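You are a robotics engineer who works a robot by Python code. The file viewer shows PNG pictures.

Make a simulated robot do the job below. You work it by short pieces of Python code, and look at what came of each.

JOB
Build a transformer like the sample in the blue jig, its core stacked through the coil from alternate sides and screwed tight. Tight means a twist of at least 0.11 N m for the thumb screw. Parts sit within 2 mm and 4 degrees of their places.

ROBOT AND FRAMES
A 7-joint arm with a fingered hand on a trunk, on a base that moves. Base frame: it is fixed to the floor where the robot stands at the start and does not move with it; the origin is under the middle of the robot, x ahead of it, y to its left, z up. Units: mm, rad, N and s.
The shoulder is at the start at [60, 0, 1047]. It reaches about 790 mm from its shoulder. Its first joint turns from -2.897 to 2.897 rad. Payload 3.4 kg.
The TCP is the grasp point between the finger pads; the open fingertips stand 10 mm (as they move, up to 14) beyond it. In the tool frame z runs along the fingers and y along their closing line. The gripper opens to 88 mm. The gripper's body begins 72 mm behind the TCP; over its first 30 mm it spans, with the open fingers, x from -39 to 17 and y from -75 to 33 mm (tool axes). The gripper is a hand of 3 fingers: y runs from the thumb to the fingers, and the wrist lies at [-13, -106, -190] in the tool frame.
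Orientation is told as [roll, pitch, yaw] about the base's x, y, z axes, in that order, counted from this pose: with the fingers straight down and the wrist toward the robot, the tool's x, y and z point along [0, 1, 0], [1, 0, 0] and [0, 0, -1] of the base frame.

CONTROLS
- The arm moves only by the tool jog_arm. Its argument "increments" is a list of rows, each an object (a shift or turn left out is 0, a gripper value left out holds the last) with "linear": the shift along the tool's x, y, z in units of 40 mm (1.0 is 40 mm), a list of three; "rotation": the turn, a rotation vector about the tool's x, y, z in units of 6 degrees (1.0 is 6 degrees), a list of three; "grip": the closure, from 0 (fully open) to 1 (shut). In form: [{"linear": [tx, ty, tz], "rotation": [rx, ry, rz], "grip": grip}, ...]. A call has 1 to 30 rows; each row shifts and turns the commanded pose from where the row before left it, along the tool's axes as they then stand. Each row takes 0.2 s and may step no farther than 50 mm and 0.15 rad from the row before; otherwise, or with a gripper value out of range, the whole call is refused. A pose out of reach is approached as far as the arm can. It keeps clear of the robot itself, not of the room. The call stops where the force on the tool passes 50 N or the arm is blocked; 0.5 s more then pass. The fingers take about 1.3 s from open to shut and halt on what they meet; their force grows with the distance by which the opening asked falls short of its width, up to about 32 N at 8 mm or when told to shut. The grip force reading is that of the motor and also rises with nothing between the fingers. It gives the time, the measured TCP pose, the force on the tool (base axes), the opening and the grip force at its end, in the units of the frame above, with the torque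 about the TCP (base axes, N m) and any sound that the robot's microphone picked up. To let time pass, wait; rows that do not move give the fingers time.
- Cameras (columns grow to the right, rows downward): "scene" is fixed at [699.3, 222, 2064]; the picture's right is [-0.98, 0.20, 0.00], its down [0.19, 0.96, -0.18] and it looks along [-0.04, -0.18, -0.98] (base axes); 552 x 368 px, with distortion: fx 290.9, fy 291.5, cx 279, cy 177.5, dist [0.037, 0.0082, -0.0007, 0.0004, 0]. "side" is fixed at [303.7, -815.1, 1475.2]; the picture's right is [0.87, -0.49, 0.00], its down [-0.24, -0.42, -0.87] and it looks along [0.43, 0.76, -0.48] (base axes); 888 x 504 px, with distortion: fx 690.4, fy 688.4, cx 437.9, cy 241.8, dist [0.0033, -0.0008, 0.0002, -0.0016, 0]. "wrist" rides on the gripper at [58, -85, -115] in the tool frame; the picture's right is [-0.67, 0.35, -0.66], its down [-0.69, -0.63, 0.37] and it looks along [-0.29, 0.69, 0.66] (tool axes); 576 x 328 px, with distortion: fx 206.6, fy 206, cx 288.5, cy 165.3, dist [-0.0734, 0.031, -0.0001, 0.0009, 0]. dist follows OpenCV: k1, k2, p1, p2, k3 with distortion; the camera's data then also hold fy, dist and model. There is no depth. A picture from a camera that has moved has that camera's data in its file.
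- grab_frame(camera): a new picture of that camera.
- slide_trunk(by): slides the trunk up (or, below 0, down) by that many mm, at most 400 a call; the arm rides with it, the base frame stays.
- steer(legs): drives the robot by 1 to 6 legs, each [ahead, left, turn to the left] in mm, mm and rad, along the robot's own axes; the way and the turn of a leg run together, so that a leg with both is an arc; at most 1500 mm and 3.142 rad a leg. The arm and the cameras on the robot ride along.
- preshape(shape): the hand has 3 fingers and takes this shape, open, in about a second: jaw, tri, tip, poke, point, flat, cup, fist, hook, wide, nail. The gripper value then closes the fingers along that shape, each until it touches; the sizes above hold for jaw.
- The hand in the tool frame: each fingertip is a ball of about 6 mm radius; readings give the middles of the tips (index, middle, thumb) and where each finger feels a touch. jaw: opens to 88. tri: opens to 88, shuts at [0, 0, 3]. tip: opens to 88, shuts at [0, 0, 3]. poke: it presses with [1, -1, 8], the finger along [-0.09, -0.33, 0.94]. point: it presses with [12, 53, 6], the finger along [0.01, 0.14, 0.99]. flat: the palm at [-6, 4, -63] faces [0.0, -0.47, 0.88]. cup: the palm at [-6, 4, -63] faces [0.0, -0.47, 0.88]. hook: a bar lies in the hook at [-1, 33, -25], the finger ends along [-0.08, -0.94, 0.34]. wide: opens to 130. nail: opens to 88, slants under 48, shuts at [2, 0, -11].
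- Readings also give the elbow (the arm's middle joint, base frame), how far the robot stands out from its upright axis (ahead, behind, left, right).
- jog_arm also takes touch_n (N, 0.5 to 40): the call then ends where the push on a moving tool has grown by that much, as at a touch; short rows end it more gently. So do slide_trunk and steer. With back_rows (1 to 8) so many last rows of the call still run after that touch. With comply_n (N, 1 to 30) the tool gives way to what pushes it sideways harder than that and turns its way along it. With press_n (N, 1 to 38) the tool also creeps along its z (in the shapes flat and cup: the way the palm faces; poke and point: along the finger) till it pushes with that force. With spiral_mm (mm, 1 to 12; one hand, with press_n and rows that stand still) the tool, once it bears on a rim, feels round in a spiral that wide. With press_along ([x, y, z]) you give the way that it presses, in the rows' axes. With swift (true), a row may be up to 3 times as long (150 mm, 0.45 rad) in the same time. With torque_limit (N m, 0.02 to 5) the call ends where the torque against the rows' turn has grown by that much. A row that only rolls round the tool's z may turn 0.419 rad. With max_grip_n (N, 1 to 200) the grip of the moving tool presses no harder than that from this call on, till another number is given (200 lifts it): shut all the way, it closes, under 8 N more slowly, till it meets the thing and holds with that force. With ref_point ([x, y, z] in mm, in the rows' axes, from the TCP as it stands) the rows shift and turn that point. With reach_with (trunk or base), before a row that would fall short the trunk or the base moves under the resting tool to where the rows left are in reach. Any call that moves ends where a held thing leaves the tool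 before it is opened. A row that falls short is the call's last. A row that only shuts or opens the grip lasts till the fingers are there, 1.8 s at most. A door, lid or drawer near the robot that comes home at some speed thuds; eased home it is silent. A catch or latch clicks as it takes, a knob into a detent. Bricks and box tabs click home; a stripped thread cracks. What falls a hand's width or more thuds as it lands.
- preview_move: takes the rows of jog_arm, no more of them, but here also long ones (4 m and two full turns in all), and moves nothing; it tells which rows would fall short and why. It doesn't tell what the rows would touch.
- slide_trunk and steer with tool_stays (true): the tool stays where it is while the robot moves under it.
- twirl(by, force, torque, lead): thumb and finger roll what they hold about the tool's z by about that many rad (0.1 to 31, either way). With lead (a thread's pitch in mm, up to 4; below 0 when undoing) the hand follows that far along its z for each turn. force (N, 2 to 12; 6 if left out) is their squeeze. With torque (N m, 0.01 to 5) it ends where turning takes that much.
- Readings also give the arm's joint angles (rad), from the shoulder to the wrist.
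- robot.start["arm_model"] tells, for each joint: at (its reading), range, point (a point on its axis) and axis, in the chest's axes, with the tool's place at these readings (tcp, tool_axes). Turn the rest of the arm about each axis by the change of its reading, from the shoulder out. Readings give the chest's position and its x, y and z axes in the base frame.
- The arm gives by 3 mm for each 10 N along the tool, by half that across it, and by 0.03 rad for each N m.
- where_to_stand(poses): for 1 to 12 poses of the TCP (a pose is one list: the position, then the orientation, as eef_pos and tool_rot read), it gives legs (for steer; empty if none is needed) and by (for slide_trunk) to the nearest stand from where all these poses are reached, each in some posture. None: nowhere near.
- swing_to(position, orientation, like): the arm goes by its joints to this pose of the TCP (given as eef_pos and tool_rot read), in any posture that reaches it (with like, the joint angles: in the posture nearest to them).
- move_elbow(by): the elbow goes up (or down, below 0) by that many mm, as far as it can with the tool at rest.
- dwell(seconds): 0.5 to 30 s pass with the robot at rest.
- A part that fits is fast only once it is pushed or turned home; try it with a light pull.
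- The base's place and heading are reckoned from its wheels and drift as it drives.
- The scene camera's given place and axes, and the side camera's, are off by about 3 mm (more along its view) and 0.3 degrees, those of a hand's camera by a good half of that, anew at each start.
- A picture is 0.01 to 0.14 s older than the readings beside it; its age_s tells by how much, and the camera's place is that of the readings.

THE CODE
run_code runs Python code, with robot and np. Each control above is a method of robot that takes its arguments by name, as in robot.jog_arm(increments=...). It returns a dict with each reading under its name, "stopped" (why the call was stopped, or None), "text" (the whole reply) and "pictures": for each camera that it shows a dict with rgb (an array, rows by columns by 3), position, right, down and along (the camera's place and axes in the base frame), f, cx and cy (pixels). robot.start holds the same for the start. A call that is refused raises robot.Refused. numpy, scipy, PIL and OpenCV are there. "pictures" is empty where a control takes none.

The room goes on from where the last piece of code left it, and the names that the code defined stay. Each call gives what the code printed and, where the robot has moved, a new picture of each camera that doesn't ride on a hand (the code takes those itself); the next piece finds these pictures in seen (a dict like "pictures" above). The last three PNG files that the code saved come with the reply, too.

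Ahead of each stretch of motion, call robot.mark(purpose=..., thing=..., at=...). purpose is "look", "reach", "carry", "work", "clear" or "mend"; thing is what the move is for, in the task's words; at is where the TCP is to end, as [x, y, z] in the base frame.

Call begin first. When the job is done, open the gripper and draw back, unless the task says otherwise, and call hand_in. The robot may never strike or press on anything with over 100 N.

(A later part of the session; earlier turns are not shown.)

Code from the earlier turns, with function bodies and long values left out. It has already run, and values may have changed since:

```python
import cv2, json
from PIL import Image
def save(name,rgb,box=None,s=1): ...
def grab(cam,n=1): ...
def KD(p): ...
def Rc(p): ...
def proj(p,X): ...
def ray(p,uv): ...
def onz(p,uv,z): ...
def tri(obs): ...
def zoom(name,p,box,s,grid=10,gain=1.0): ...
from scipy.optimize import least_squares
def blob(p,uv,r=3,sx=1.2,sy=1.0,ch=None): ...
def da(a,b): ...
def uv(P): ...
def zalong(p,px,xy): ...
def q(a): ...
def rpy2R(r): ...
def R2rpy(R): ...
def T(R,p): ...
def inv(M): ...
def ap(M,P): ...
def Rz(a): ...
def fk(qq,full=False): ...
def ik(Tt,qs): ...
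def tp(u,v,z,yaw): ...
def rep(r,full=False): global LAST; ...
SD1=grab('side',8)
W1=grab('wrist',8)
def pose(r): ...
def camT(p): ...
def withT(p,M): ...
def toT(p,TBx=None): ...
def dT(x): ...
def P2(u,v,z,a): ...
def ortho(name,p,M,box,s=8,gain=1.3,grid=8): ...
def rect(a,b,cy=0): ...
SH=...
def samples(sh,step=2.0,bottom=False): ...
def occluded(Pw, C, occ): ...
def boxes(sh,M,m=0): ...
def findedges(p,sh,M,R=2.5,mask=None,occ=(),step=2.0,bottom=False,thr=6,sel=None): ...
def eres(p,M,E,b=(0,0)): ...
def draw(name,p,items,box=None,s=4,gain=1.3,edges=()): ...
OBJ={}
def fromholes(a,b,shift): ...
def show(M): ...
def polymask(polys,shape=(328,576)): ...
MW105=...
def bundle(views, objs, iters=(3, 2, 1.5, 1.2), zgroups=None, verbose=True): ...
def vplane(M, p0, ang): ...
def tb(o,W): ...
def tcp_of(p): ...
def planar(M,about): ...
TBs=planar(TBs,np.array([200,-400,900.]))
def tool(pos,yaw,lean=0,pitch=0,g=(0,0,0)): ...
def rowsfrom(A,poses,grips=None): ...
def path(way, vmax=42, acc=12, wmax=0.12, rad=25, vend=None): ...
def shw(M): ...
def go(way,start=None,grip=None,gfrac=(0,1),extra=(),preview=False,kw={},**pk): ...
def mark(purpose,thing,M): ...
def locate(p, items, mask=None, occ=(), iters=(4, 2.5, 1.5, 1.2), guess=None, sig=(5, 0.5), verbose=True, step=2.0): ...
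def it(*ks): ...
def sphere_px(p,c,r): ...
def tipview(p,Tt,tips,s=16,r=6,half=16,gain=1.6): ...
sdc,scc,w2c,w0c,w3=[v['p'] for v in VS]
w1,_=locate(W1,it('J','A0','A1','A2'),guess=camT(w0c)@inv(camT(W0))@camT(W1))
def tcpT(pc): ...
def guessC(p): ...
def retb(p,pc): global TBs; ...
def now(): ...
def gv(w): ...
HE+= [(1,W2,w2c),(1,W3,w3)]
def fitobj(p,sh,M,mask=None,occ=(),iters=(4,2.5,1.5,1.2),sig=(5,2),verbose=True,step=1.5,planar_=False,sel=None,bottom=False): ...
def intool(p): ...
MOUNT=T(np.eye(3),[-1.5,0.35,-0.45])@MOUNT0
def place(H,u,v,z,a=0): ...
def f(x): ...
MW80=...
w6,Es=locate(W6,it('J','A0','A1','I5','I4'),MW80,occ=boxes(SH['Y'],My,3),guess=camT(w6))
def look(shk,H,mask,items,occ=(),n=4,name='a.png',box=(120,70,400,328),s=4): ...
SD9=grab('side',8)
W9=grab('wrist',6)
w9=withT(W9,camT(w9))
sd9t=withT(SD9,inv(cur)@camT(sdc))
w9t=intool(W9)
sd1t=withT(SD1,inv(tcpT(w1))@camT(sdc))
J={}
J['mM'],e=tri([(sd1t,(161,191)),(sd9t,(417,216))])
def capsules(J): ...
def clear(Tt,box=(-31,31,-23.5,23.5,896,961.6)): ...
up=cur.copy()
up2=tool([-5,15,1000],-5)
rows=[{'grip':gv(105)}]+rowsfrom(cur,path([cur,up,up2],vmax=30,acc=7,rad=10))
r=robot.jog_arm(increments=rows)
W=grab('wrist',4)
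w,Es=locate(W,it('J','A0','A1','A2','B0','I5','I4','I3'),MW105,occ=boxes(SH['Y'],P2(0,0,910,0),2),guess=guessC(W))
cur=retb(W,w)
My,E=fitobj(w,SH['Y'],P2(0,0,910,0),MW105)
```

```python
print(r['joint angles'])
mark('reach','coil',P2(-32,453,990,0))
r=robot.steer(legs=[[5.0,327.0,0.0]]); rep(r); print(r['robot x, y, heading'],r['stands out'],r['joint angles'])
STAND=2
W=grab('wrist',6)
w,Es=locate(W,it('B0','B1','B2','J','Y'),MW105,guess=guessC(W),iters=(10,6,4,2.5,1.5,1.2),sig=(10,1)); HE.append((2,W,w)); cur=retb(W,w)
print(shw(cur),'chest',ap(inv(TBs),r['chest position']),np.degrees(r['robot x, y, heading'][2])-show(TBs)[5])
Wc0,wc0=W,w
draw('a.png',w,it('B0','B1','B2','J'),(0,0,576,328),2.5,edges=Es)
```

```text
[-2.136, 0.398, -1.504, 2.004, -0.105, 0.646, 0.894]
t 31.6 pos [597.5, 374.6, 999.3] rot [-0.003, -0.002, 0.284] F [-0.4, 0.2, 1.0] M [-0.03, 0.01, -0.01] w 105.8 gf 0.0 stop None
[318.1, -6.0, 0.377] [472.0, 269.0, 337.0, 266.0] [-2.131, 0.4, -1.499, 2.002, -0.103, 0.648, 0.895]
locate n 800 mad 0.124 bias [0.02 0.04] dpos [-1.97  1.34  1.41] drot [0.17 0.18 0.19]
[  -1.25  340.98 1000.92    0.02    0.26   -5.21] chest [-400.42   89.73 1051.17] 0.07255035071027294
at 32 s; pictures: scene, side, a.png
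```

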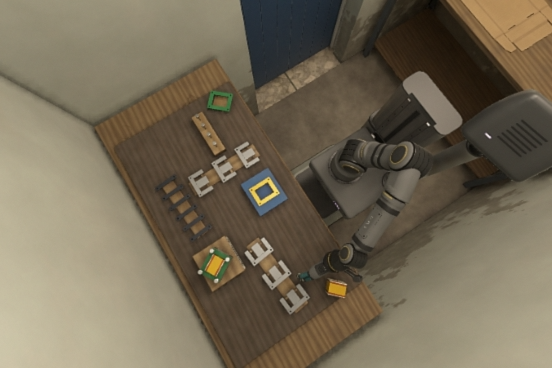

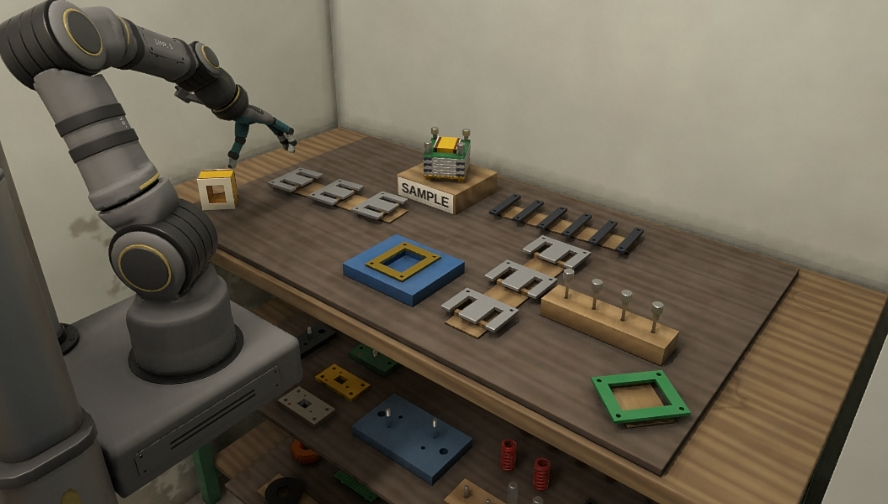

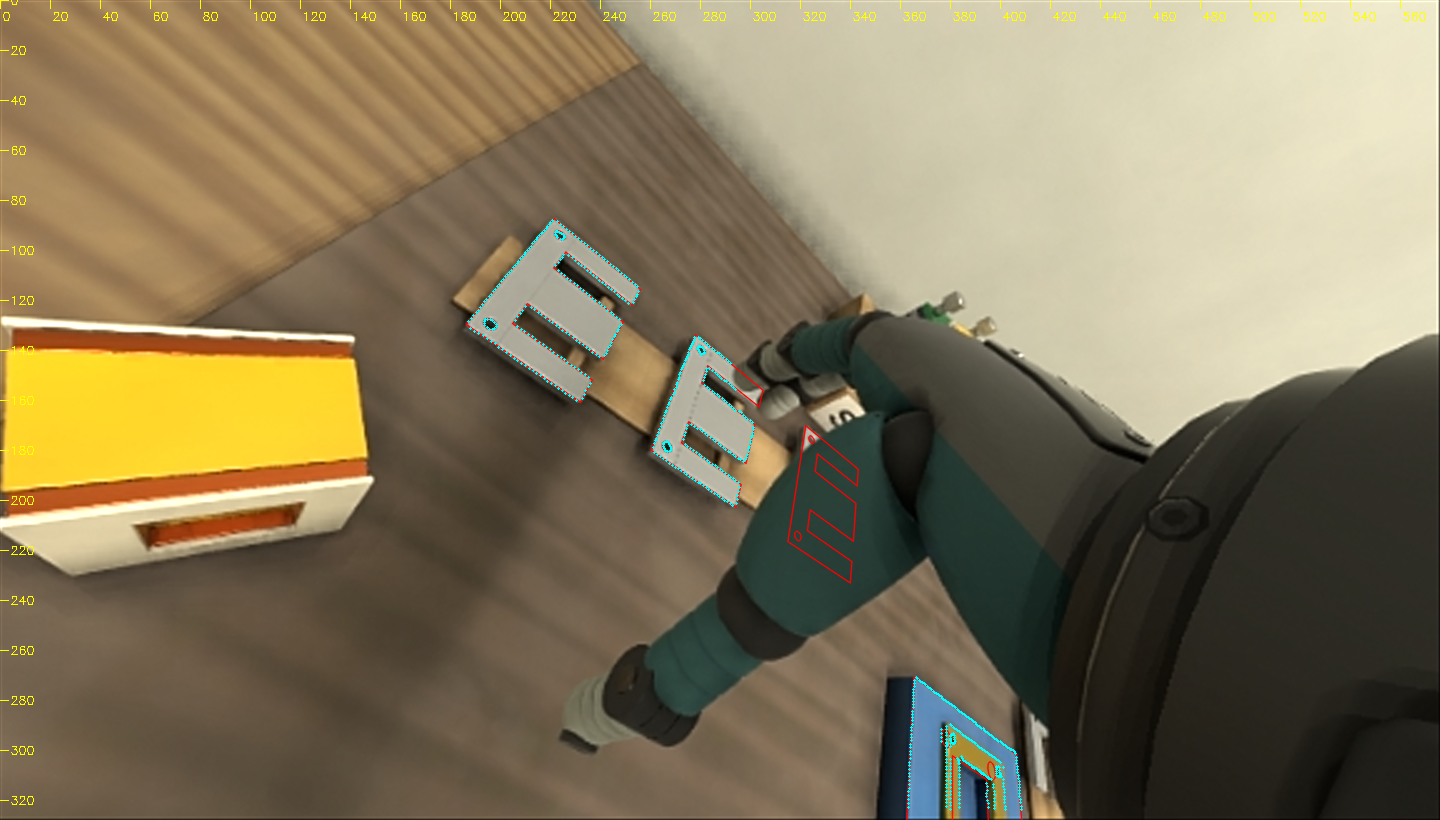

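```python
def coilshape(d,C=None,step=1.5):
    # d: w,L,h,ww,zt,zb,tape,inset,ft ; C: camera position in the coil's frame
    w,L,h,ww,zt,zb,tp_,ins,ft=d
    segs=[]
    for s in (-1,1):
        segs.append(([-w,s*L,0],[w,s*L,0],[0,s,0]))
        segs.append(([-w+ins,s*tp_,-ins],[w-ins,s*tp_,-ins],[0,s,0]))
        segs.append(([s*(w-ins),-tp_,-ins],[s*(w-ins),tp_,-ins],[s,0,0]))
        if C is None or C[1]*s>L+12:
            for t in (-1,1):
                segs.append(([t*w,s*L,0],[t*w,s*L,-h],[t,0,0]))
                segs.append(([t*ww,s*L,-zt],[t*ww,s*L,-zb],[-t,0,0]))
            segs.append(([-w,s*L,-h],[w,s*L,-h],[0,0,-1]))
            segs.append(([-ww,s*L,-zt],[ww,s*L,-zt],[0,0,-1])); segs.append(([-ww,s*L,-zb],[ww,s*L,-zb],[0,0,1]))
    P=[];N=[];Tg=[];ID=[]
    for i,(a,b,n) in enumerate(segs):
        a=np.array(a,float);b=np.array(b,float)
        for s in np.linspace(0.08,0.92,24): P.append(a+(b-a)*s);N.append(n);Tg.append((b-a)/np.linalg.norm(b-a));ID.append(i)
    P=np.array(P)
    return dict(samp=(P,np.array(N,float),np.zeros(len(P),int),np.array(ID)),tang=np.array(Tg),t=h,boxes=[(-w,w,-L,L)],loops=[rect(w,L)],holes=[],segs=segs)
def fitcoil(views,M,d,free=range(8),iters=(4,2.5,1.5,1.2)):
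    d=np.array(d,float); free=list(free)
    for R in iters:
        Es=[]
        for p,mask in views:
            C=ap(inv(M),p['position']); sh=coilshape(d,C); E=findedges(p,sh,M,R,mask)
            idx=[int(np.argmin(np.abs(sh['samp'][0]-x).sum(1))) for x in E['P']]; Es.append((p,C,E,idx))
        def un(x):
            dd=d.copy(); dd[free]+=x[4:]; return M@T(Rz(x[3]*.01),x[:3]),dd
        def f(x):
            Mn,dd=un(x); r=[]
            for p,C,E,idx in Es:
                E2=dict(E); E2['P']=coilshape(dd,C)['samp'][0][idx]; r.append(eres(p,Mn,E2)*E['w']/0.25)
            return np.concatenate(r+[x*0.3])
        s=least_squares(f,np.zeros(4+len(free)),loss='soft_l1',max_nfev=15); M,d=un(s.x)
    print(show(M),d,'mad',np.median(np.abs(s.fun))*.25)
    return M,d,[e[2] for e in Es]
def drawcoil(name,p,M,d,box,s,edges=(),gain=1.1):
    o=draw(None,p,[],box,s,gain,edges)
    for a,b,n in coilshape(d,ap(inv(M),p['position']))['segs']:
        pp=np.array(a)+(np.array(b)-np.array(a))*np.linspace(0,1,10)[:,None]
        cv2.polylines(o,[np.round((proj(p,ap(M,pp))-box[:2])*s*16).astype(np.int32)],False,(255,0,255),1,cv2.LINE_AA,4)
    if name: Image.fromarray(o).save(name)
    return o
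Mc=P2(-31.8,452.9,949.3,-44.1); DC=[31,23.5,66,16.5,14.3,51.5,17,0.7,1.5]
Mc,DC,Es=fitcoil([(wc0,None),(sdc,None),(scc,None)],Mc,DC,iters=(5,3,2,1.3))
drawcoil('a.png',wc0,Mc,DC,(0,110,170,240),7,[Es[0]]); drawcoil('b.png',sdc,Mc,DC,(185,160,250,220),14,[Es[1]])
G62=np.array([-1.2,-1.0,2.5])
e=show(Mc)
pre=tool([e[0],e[1],e[2]+22],e[5],0,0,G62)
go([tool([e[0]+5,e[1]-25,e[2]+45],e[5]+8,0,0,G62),pre],start=cur,preview=True)
```

```text
[-32.16 452.05 948.33   0.     0.   -45.04] [31.02 23.72 64.71 16.33 13.47 50.45 16.16  0.27  1.5 ] mad 0.15570402367615677
9 every row is in reach
fingertips at the last pose, as now bent (base frame): [[587.0, 447.0, 974.0], [581.0, 434.0, 973.0], [477.0, 489.0, 974.0]]
at 32 s; pictures: scene, side, a.png, b.png
```

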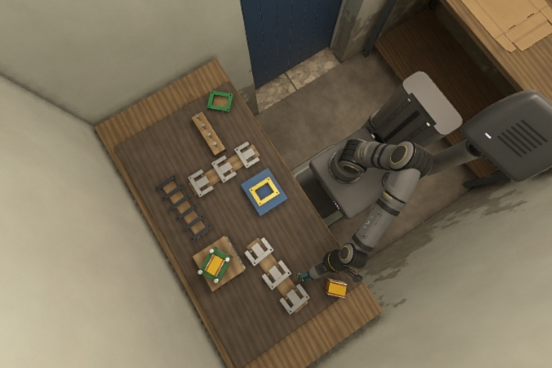

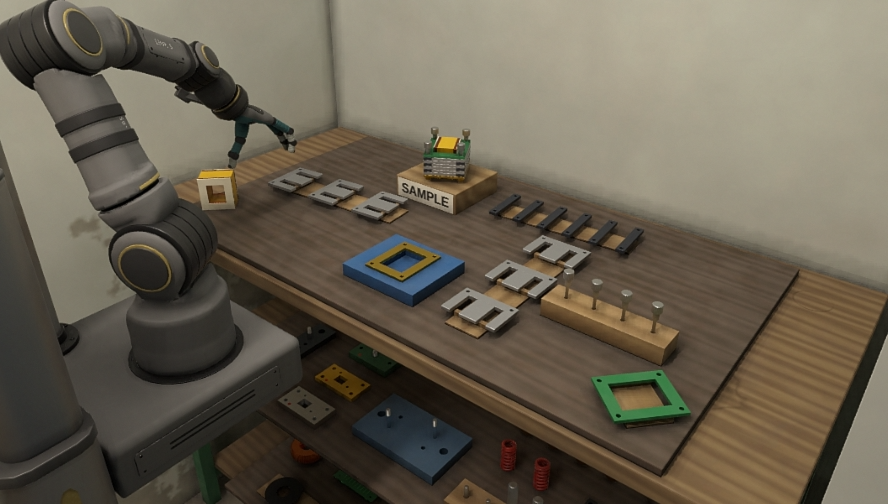

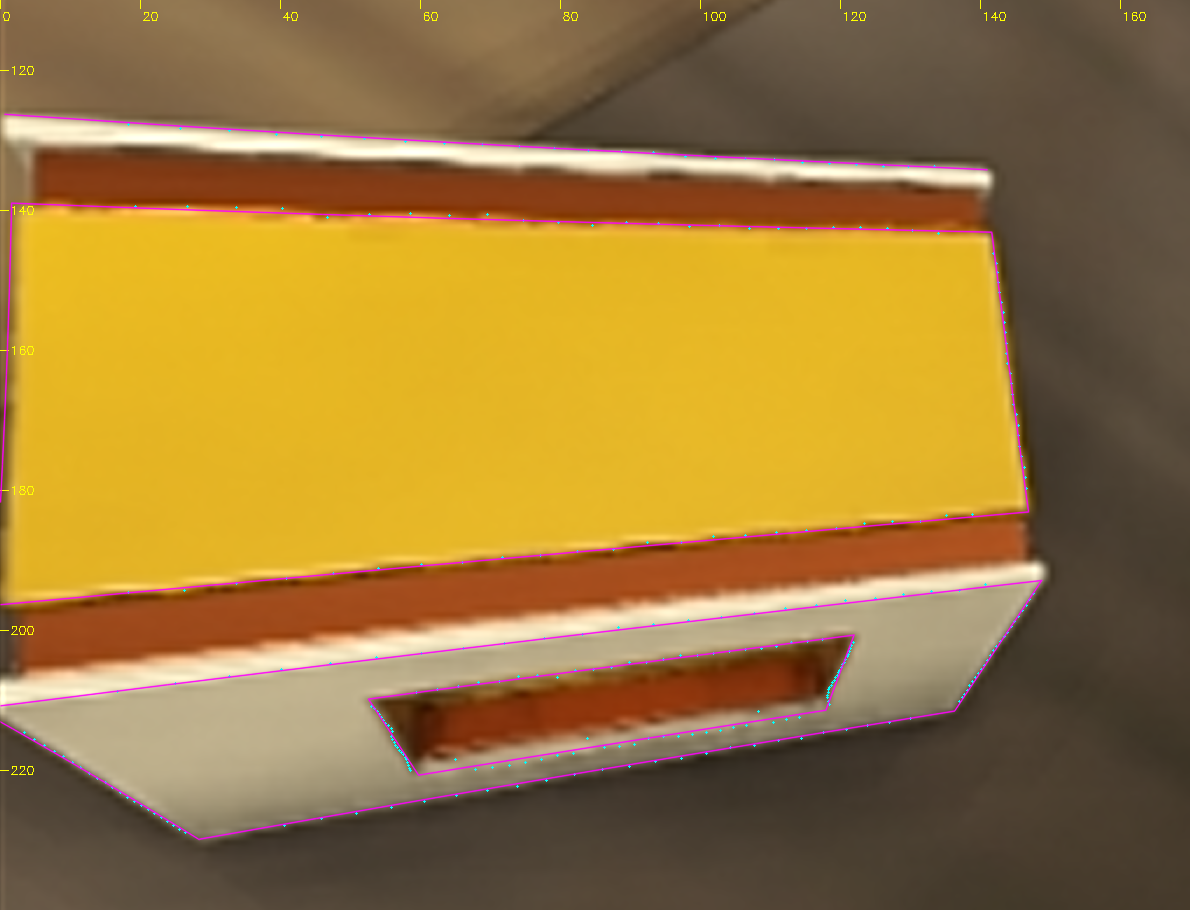

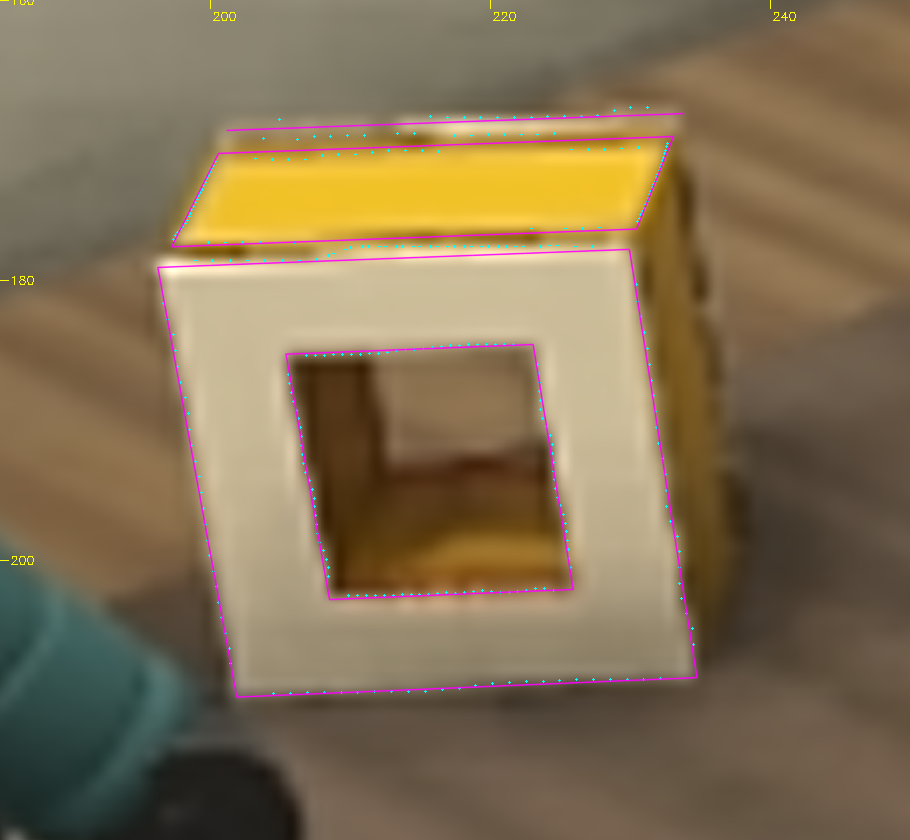

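```python
pre=tool([e[0],e[1],e[2]+16],e[5],0,0,G62)
mark('reach','coil',pre)
r=go([tool([e[0]+5,e[1]-25,e[2]+40],e[5]+8,0,0,G62),pre],start=cur,grip=gv(78),vmax=35,acc=10)
print(r['stands out'],ap(inv(TBs),r['elbow']))
W=grab('wrist',6)
w,Es=locate(W,it('B0','B1','B2'),MW80,occ=boxes(coilshape(DC),Mc,3),guess=guessC(W)); HE.append((2,W,w)); cur=retb(W,w); print(shw(cur))
Wc1,wc1=W,w
Mc1,DC1,E=fitcoil([(w,MW80)],Mc,DC,free=[])
o=drawcoil('a.png',w,Mc1,DC,(60,60,400,328),3.5,E+Es)
```

```text
t 33.8 pos [532.0, 465.4, 964.2] rot [-0.002, -0.005, -0.412] F [-0.8, -0.2, 1.1] M [-0.01, -0.02, 0.0] w 76.3 gf 0.0 stop None
   joints allow a turn about the tool's z of [0.698, -1.571]
  now [-31.33 451.46 965.44  -0.1   -0.25 -45.36] err [-0.73 -0.73 -1.4 ] q [-1.72  0.93 -1.1   1.31  0.15  1.34  1.59] tips [[5.5, 44.4, 3.3], [-9.2, 45.6, 3.3], [0.3, -45.9, 2.5]]
[418.0, 269.0, 494.0, 266.0] [-342.32  308.14 1192.47]
locate n 609 mad 0.108 bias [0.05 0.08] dpos [0.68 1.42 0.18] drot [-0.05  0.23 -0.03]
[-31.15 452.76 965.63  -0.29  -0.13 -45.39]
[-32.22 451.75 947.75   0.     0.   -44.82] [31.02 23.72 64.71 16.33 13.47 50.45 16.16  0.27  1.5 ] mad 0.09838337796683407
at 34 s; pictures: scene, side, a.png
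```

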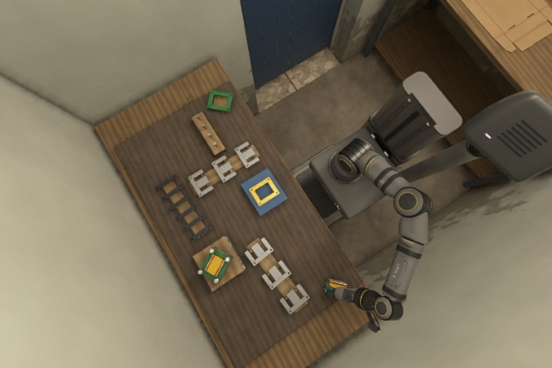

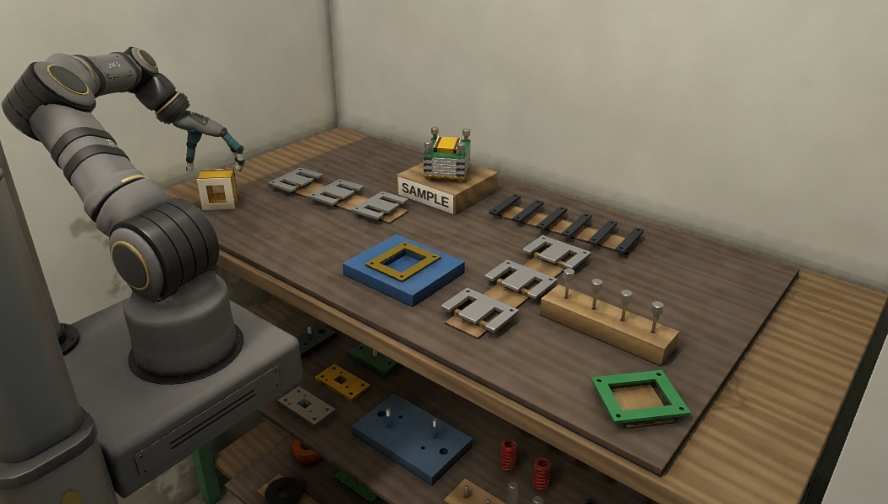

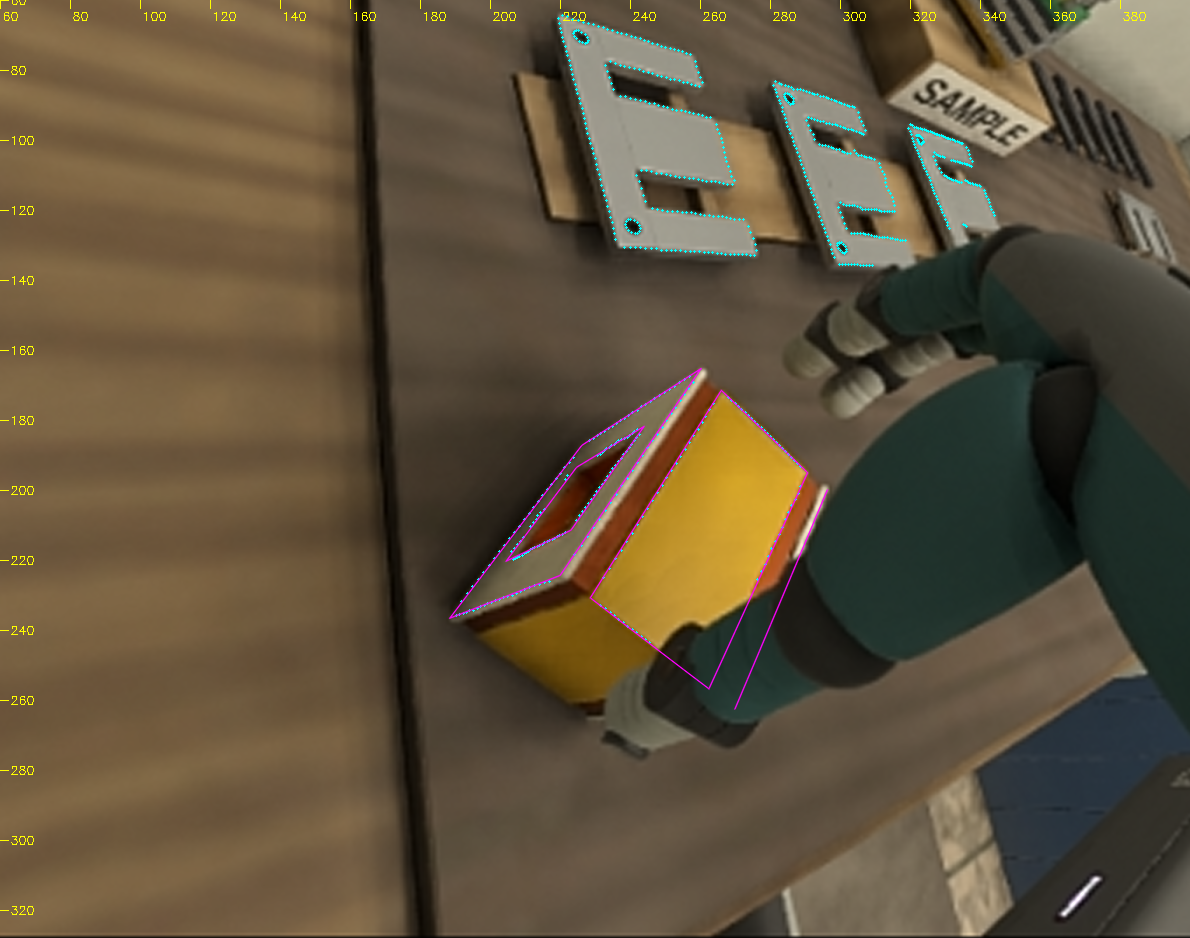

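```python
Mc,DC,E=fitcoil([(wc0,None),(wc1,MW80),(sdc,None)],Mc1,DC,iters=(1.5,1.2))
e=show(Mc1)
gp=tool([e[0],e[1],e[2]-14],e[5],0,0,G62)
mark('reach','coil',gp)
r=go([gp],start=cur,vmax=10,acc=5,extra=[{},{'grip':gv(50)}],kw=dict(max_grip_n=14))
MW62=polymask([[(272,172),(286,152),(310,134),(350,120),(400,130),(462,176),(500,155),(576,128),(576,328),(415,328),(415,295),(368,226),(318,246),(282,262),(268,268),(246,270),(232,264),(233,246),(255,228),(278,220),(290,198),(304,186),(295,192),(278,184)]])
W=grab('wrist',4)
Hc0=inv(gp)@Mc1
def csh(H): return coilshape(DC,ap(inv(H),MOUNT[:3,3]))
Hc,E=fitobj(intool(W),csh(Hc0),Hc0,MW62); print(show(Hc0),show(Hc)); print(ap(inv(Hc),r['touch']),ap(inv(Hc),r['fingertips']))
o=drawcoil('a.png',intool(W),Hc,DC,(160,100,400,328),4,[E])
```

```text
[-32.22 452.04 948.43   0.     0.   -44.89] [31.04 23.64 64.93 16.38 13.74 50.74 16.04  0.35  1.5 ] mad 0.10737804341995572
t 36.2 pos [532.7, 467.3, 934.2] rot [0.008, -0.003, -0.401] F [-1.1, 0.7, 1.0] M [0.02, -0.01, -0.02] w 56.0 gf 13.9 stop None
   mean force [-0.47, 0.28, -0.06]
   touch [[4.9, 30.7, 2.6], [-8.9, 31.0, 3.1], [0.5, -32.1, 2.9]]
   joints allow a turn about the tool's z of [0.873, -1.571]
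  now [-30.34 452.28 936.72   0.37  -0.15 -44.64] err [0.32 0.38 0.47] q [-1.72  0.96 -1.07  1.36  0.16  1.26  1.61] tips [[5.4, 32.5, 2.9], [-8.9, 34.4, 3.3], [0.5, -36.1, 2.6]]
fit n 189 mad 0.176 bias [0.1 0. ] sd [0.51 0.22 0.75 0.09 0.34 0.11]
[ -1.2  -1.  -11.5 180.    0.   90. ] [ -0.72  -3.33 -15.21 179.54  -0.68  90.55]
[[ 34.18   6.09 -17.36]
 [ 34.62  -7.7  -17.97]
 [-28.56   1.1  -18.45]] [[ 35.98   6.61 -17.64]
 [ 38.02  -7.67 -18.13]
 [-32.57   1.06 -18.19]]
at 36 s; pictures: scene, side, a.png
```

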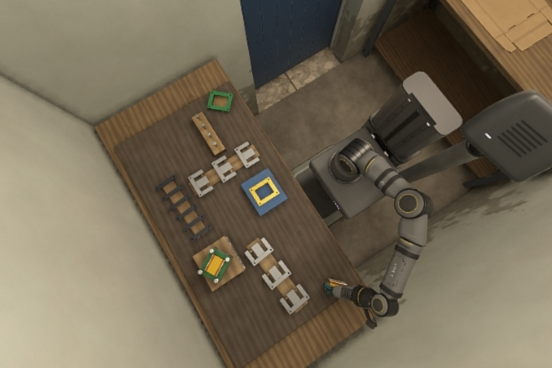

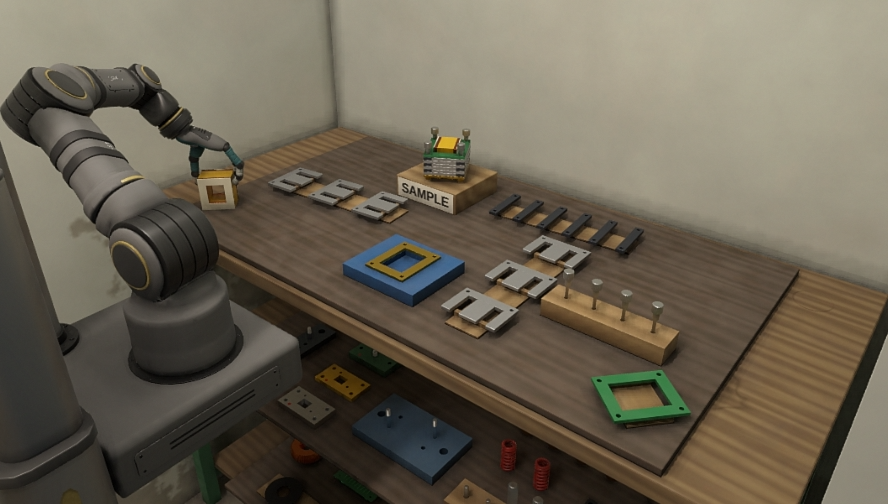

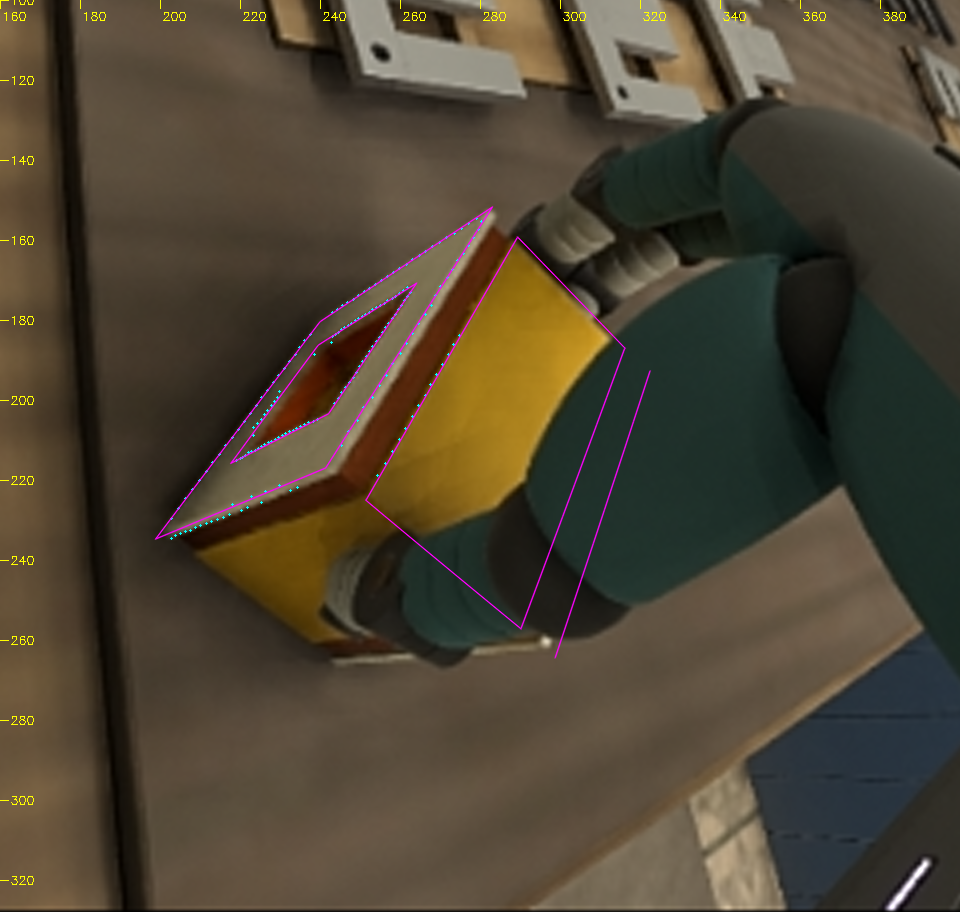

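```python
def coilshape(d,C=None,step=1.5):
    w,L,h,ww,zt,zb,tp_,ins,ft=d
    segs=[]
    if C is None: C=np.array([0,0,500.])
    for s in (-1,1):
        face=C[1]*s>L
        segs.append(([-w,s*(L-ft*face),0],[w,s*(L-ft*face),0],[0,s,0]))
        segs.append(([-w+ins,s*tp_,-ins],[w-ins,s*tp_,-ins],[0,s,0]))
        segs.append(([s*(w-ins),-tp_,-ins],[s*(w-ins),tp_,-ins],[s,0,0]))
        for t in (-1,1):
            side=C[0]*t>w+8
            if side:
                segs.append(([t*(w-ins),s*tp_,-ins],[t*(w-ins),s*tp_,-h+ins],[0,s,0]))
                if not face: segs.append(([t*w,s*L,0],[t*w,s*L,-h],[0,s,0]))
            if C[1]*s>L+12:
                segs.append(([t*w,s*(L-ft*side),0],[t*w,s*(L-ft*side),-h],[t,0,0]))
                segs.append(([t*ww,s*L,-zt],[t*ww,s*L,-zb],[-t,0,0]))
        if C[1]*s>L+12:
            segs.append(([-w,s*L,-h],[w,s*L,-h],[0,0,-1]))
            segs.append(([-ww,s*L,-zt],[ww,s*L,-zt],[0,0,-1]))
        if C[0]*s>w+8: segs.append(([s*(w-ins),-tp_,-h+ins],[s*(w-ins),tp_,-h+ins],[0,0,-1]))
    P=[];N=[];Tg=[];ID=[]
    for i,(a,b,n) in enumerate(segs):
        a=np.array(a,float);b=np.array(b,float)
        for s in np.linspace(0.08,0.92,24): P.append(a+(b-a)*s);N.append(n);Tg.append((b-a)/np.linalg.norm(b-a));ID.append(i)
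    P=np.array(P)
    return dict(samp=(P,np.array(N,float),np.zeros(len(P),int),np.array(ID)),tang=np.array(Tg),t=h,boxes=[(-w,w,-L,L)],loops=[rect(w,L)],holes=[],segs=segs)
MW62=polymask([[(285,158),(290,148),(310,134),(350,120),(400,130),(462,176),(500,155),(576,128),(576,328),(415,328),(415,295),(368,226),(318,254),(298,262),(278,264),(268,268),(252,261),(238,254),(239,238),(256,231),(279,226),(289,216),(296,198),(311,182)]])
Wc2=W
wc2,Es=locate(W,it('B0','B1','B2'),MW62,occ=boxes(coilshape(DC),Mc,3),guess=guessC(W)); HE.append((2,W,wc2)); cur=retb(W,wc2)
Mc,DC,E=fitcoil([(wc0,None),(wc1,MW80),(sdc,None)],Mc,DC,free=range(9),iters=(2,1.5,1.2))
print(show(inv(cur)@Mc))
Hc,E=fitobj(intool(W),csh(Hc0),inv(cur)@Mc,MW62,iters=(2.5,1.5,1.2)); print(show(Hc),show(cur@Hc))
o=drawcoil('a.png',intool(W),Hc,DC,(180,130,340,280),6,[E])
```

```text
locate n 635 mad 0.1 bias [0.03 0.06] dpos [ 0.44  0.27 -0.28] drot [-0.03  0.12 -0.09]
[-32.22 452.08 948.28   0.     0.   -44.99] [30.98 23.67 64.76 16.38 13.55 50.81 16.08  0.26  2.  ] mad 0.11360469487749975
[ -1.56  -1.08 -11.83 179.74  -0.09  90.25]
fit n 258 mad 0.093 bias [-0.02  0.  ] sd [0.19 0.08 0.19 0.05 0.16 0.05]
[ -1.74  -1.02 -11.59 179.8   -0.11  90.3 ] [-32.3  451.91 948.04   0.06   0.02 -45.04]
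at 36 s; pictures: a.png
```

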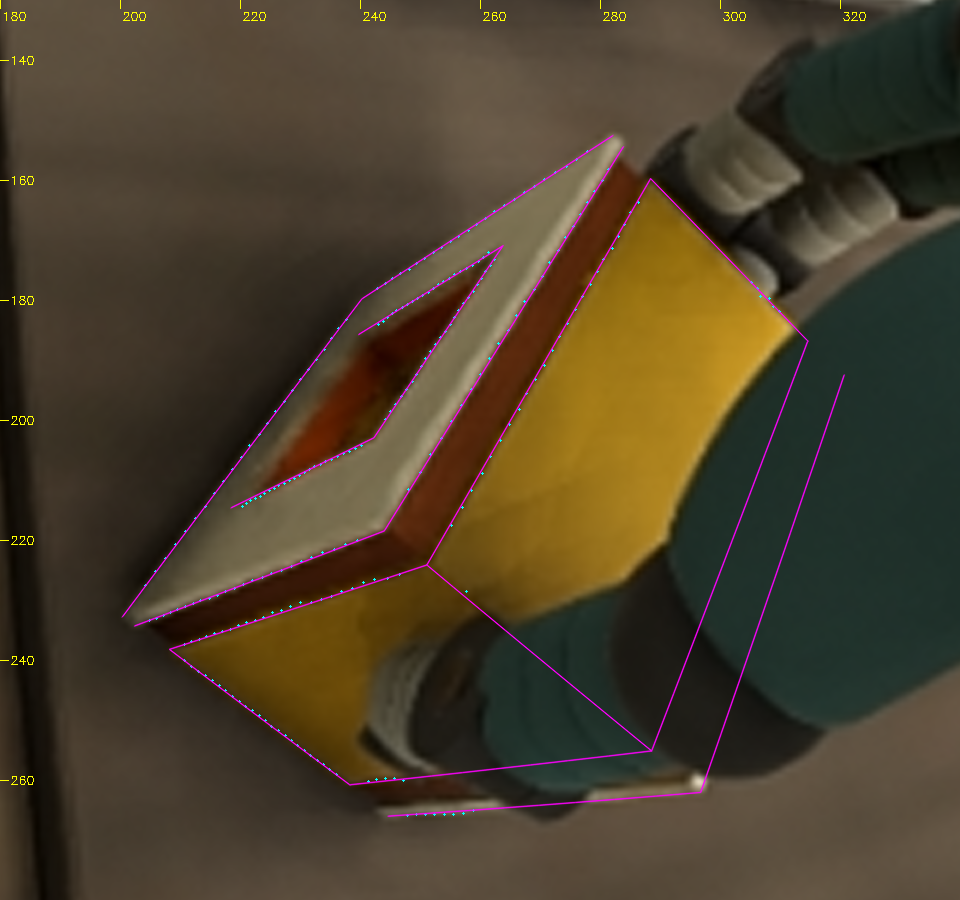

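```python
def edgeoffs(p,sh,M,mask=None,occ=()):
    E=findedges(p,sh,M,2,mask,occ,step=1.5)
    a=proj(p,ap(M,E['P'])); b=proj(p,ap(M,E['P']+0.1*E['N'])); sc_=((b-a)*E['n']).sum(1)/0.1
    return {int(i):(round(float(np.median((E['off']/sc_)[E['ID']==i])),2),int((E['ID']==i).sum())) for i in np.unique(E['ID'])}
print('jig',edgeoffs(w6,SH['J'],OBJ['J'][1],MW80,boxes(SH['Y'],P2(15.2,-23.6,916.2,1.4),2)),edgeoffs(sdc,SH['J'],OBJ['J'][1]))
pre=place(Hc,-0.2,0.2,915+64.8)
up=cur.copy(); up[2,3]+=45
mid=place(Hc,0,40,915+64.8+16)
go([up,mid,pre],start=cur,vmax=32,acc=7,preview=True)
mark('carry','coil',pre)
r=go([up,mid,pre],start=cur,vmax=32,acc=7)
def lookc(H,items,name='a.png'):
    W=grab('wrist',4)
    H2,E=fitobj(intool(W),csh(H),H,MW62,iters=(3,2,1.2))
    g=withT(W,guessC(W))
    w,Es=locate(W,items,MW62,occ=boxes(coilshape(DC),tcpT(g)@H2,3),guess=guessC(W))
    HE.append((STAND,W,w)); cur=retb(W,w)
    print('in hand',show(H2),'change',show(inv(H)@H2)); M=cur@H2; print('coil in table',show(M),'bottom',ap(M,[0,0,-DC[2]]),'tcp',shw(cur))
    drawcoil(name,w,M,DC,(120,90,400,328),4,Es+[E])
    return w,cur,H2
def jig_items(): return it('J','Y')
YOCC=boxes(SH['Y'],OBJ['Y'][1],1.0)
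SH['J']=dict(loops=[rect(65,75)],holes=[],t=22,boxes=[(-65,65,-75,75)])
w,cur,Hc=lookc(Hc,it('J','Y','A0','A1','A2','I5','I4'))
```

```text
jig {0: (0.1, 11), 1: (0.1, 36), 2: (-0.06, 83), 3: (-0.02, 66), 4: (-0.21, 38), 5: (0.28, 13), 6: (-0.22, 21), 7: (0.21, 4), 8: (-0.38, 9), 9: (-0.23, 7), 10: (-0.28, 14), 11: (-0.35, 14)} {0: (0.16, 83), 1: (0.09, 96), 2: (0.12, 83), 3: (0.08, 96), 4: (-0.04, 38), 5: (0.41, 28), 6: (-0.2, 35), 7: (0.19, 28), 8: (0.11, 14), 9: (0.03, 14), 10: (-0.13, 14), 11: (0.06, 14)}
20 every row is in reach
fingertips at the last pose, as now bent (base frame): [[757.0, 76.0, 964.0], [763.0, 63.0, 964.0], [694.0, 45.0, 963.0]]
t 41.6 pos [728.2, 58.3, 965.7] rot [0.006, -0.004, 0.38] F [-0.2, -0.9, -3.8] M [0.0, 0.0, 0.01] w 54.7 gf 14.4 stop None
   touch [[4.9, 30.5, 2.5], [-8.6, 29.6, 3.4], [0.4, -31.3, 2.1]]
   joints allow a turn about the tool's z of [3.84, -3.316]
  now [  2.31   0.32 967.86   0.35  -0.08   0.1 ] err [ 1.47 -1.67 -0.36] q [-0.96 -0.59 -1.19  2.37 -0.8   0.46  0.28] tips [[5.4, 32.5, 2.9], [-8.9, 34.4, 3.3], [0.6, -36.6, 3.1]]
fit n 274 mad 0.103 bias [0.06 0.  ] sd [0.17 0.08 0.15 0.05 0.13 0.06]
locate n 839 mad 0.106 bias [-0.01 -0.01] dpos [ 1.35  0.48 -0.6 ] drot [-0.02 -0.03  0.06]
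in hand [  -2.3    -0.73  -10.7  -178.55   -0.28   90.14] change [ 0.29 -0.55 -0.89  1.65  0.16  0.16]
coil in table [  3.02  -1.51 978.     1.78   0.17   0.02] bottom [  2.82   0.5  913.27] tcp [  3.77   0.85 967.31   0.33  -0.1    0.16]
at 42 s; pictures: scene, side, a.png
```

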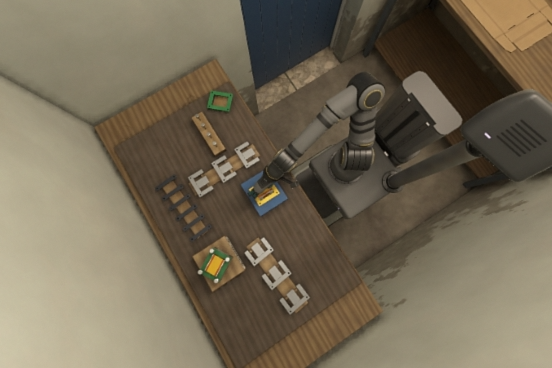

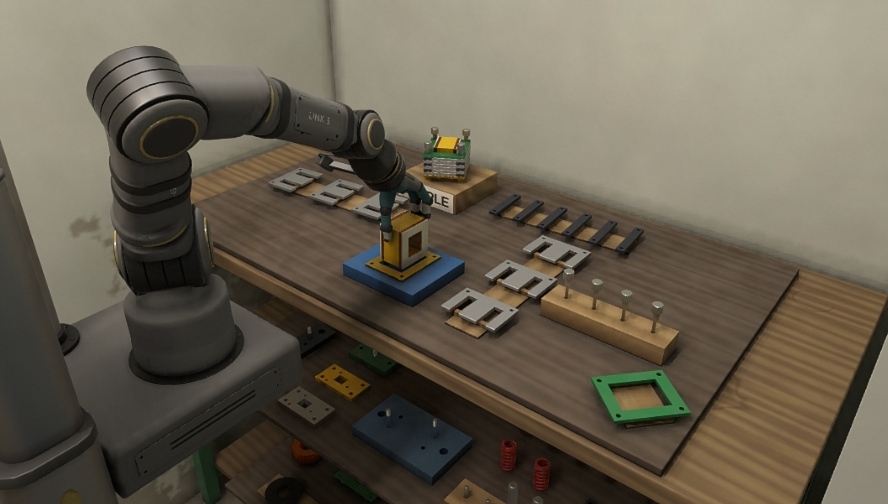

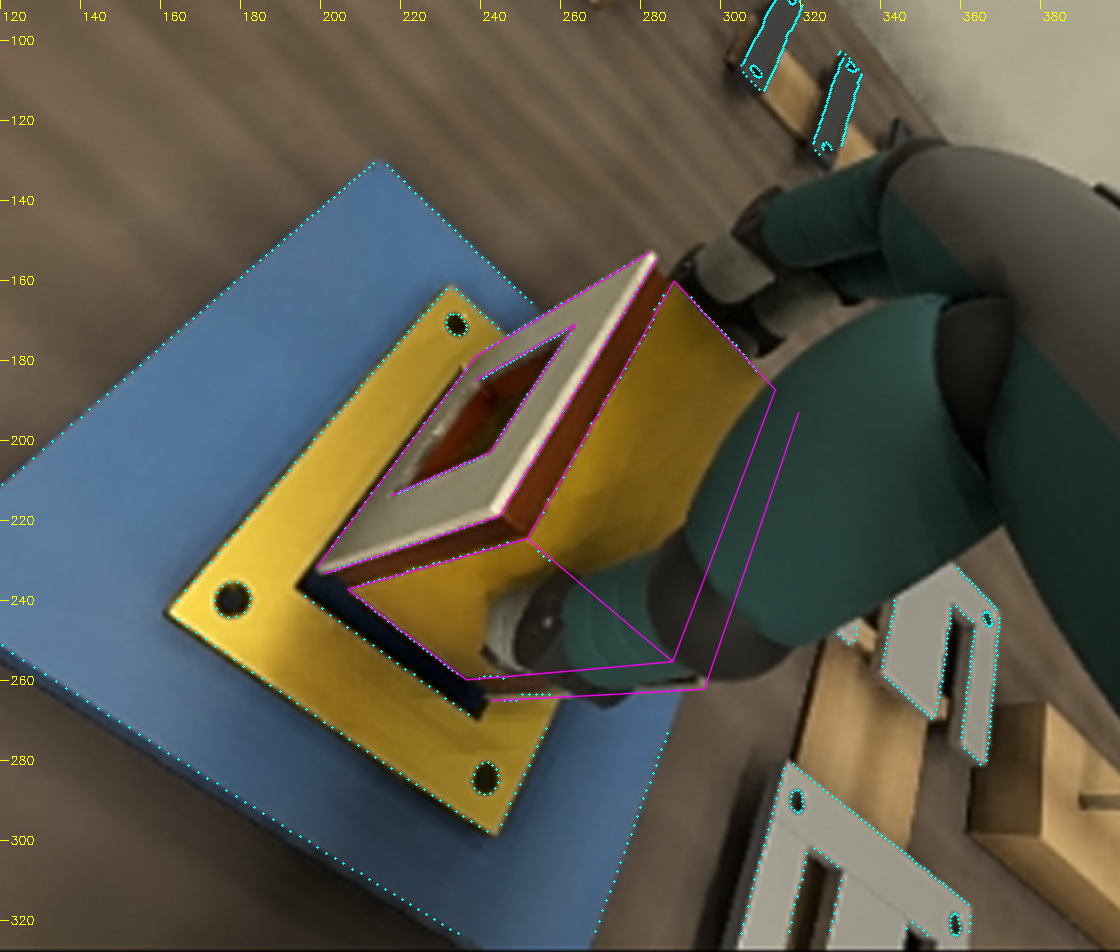

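```python
tg=place(Hc,-0.1,0.15,911.5+DC[2])
mark('carry','coil',place(Hc,0,0,896+DC[2]))
r=go([tg],start=cur,vmax=3,acc=2,extra=[{}])
w,cur,Hc=lookc(Hc,it('J','Y','A0','A1','A2','I5','I4'))
```

```text
t 42.5 pos [724.1, 58.5, 965.1] rot [-0.027, -0.01, 0.387] F [0.0, -0.2, -5.0] M [-0.01, -0.01, 0.03] w 54.7 gf 14.1 stop None
   touch [[5.3, 28.9, 3.2], [-9.0, 30.1, 2.5], [-0.4, -32.2, 2.1]]
   joints allow a turn about the tool's z of [3.84, -3.491]
  now [  0.2    2.91 965.62  -1.55  -0.43   0.54] err [-0.48  0.73  0.12] q [-0.92 -0.56 -1.15  2.4  -0.83  0.44  0.31] tips [[5.4, 32.5, 2.9], [-8.9, 34.4, 3.3], [0.6, -36.6, 3.1]]
fit n 274 mad 0.191 bias [0.1 0. ] sd [0.15 0.09 0.17 0.08 0.11 0.07]
locate n 814 mad 0.121 bias [-0.01 -0.03] dpos [ 0.59 -0.74 -0.11] drot [ 0.06 -0.05 -0.03]
in hand [  -2.5    -0.78  -10.4  -177.46   -0.19   89.97] change [-0.05 -0.21 -0.29  1.09 -0.08  0.17]
coil in table [  0.01   0.01 975.98   1.05  -0.29   0.53] bottom [  0.33   1.2  911.24] tcp [  0.86   2.25 965.52  -1.49  -0.48   0.5 ]
at 43 s; pictures: scene, side, a.png
```

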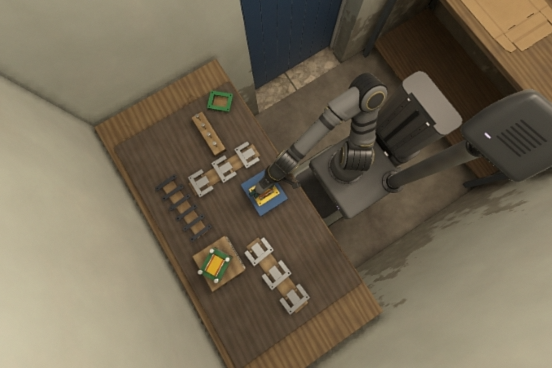

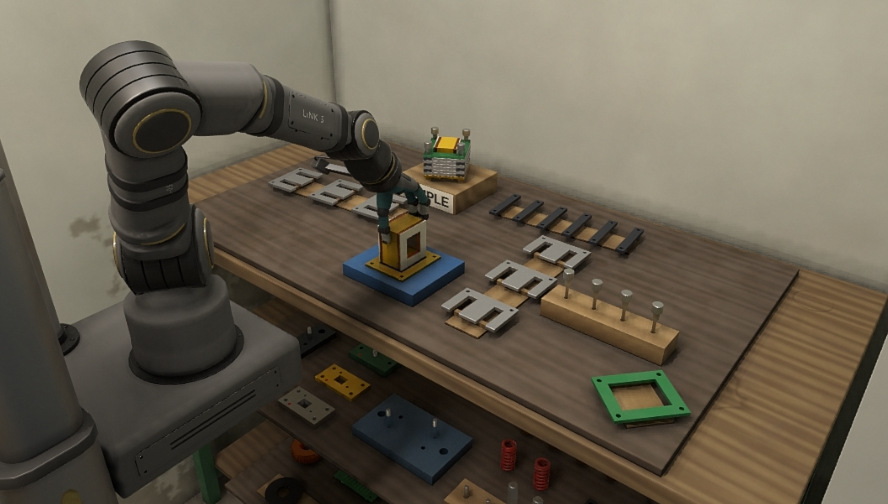

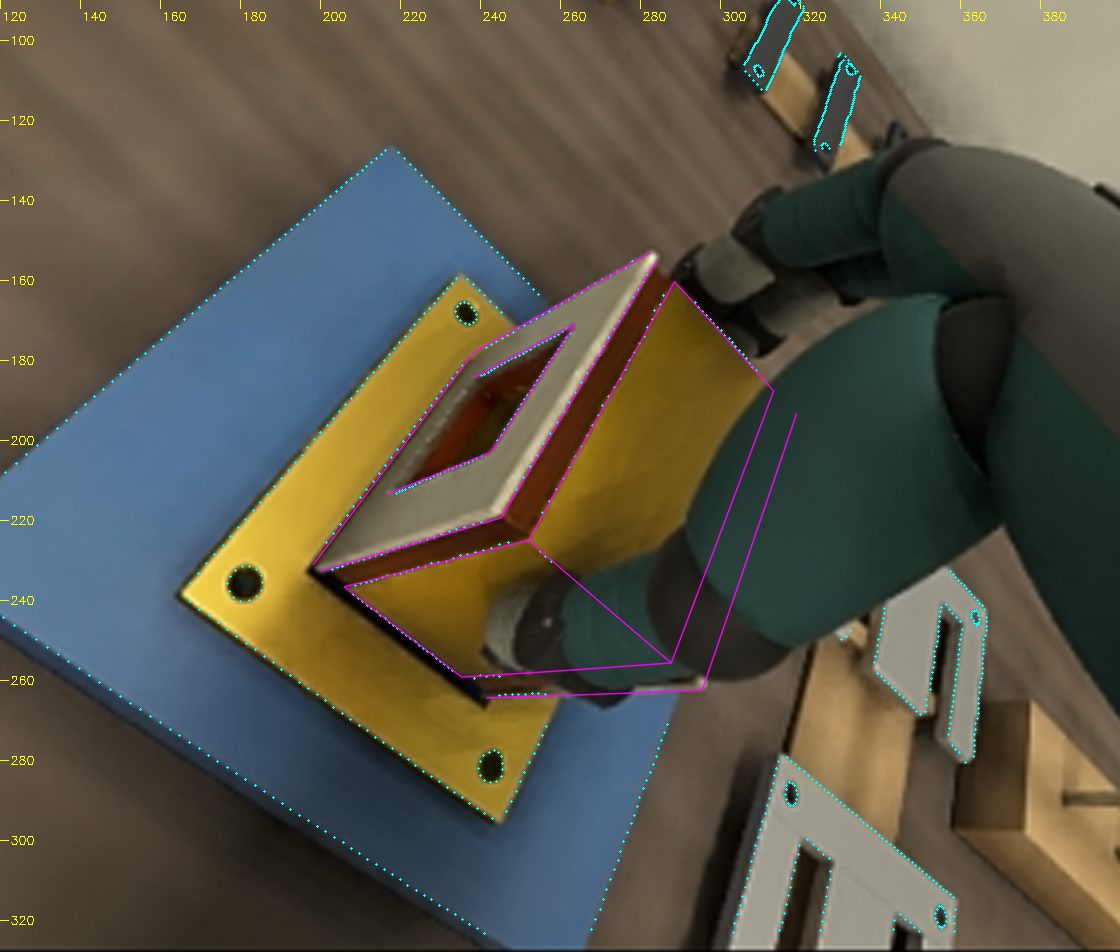

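```python
W=HE[-1][1]
selc=lambda P,N,K,ID:(P[:,2]>-58)
H3,E=fitobj(intool(W),csh(Hc),Hc,MW62,iters=(2,1.5,1.2),sel=selc); print(show(H3),show(cur@H3),ap(cur@H3,[0,0,-DC[2]]))
H4_,E=fitobj(intool(HE[-2][1]),csh(Hc),Hc,MW62,iters=(2,1.5,1.2),sel=selc); print(show(H4_))
S=withT(grab('side',8),camT(sdc))
drawcoil('a.png',S,cur@H3,DC,(365,205,450,290),12)
```

```text
fit n 214 mad 0.104 bias [0. 0.] sd [0.16 0.08 0.18 0.1  0.15 0.07]
[  -2.51   -0.33  -10.1  -178.31    0.27   89.85] [  0.47   0.   975.68   0.2   -0.75   0.66] [  1.31   0.23 910.93]
fit n 217 mad 0.12 bias [0.05 0.  ] sd [0.19 0.09 0.19 0.1  0.18 0.08]
[  -2.57   -0.13   -9.87 -178.76    0.33   89.82]
at 43 s; pictures: a.png
```

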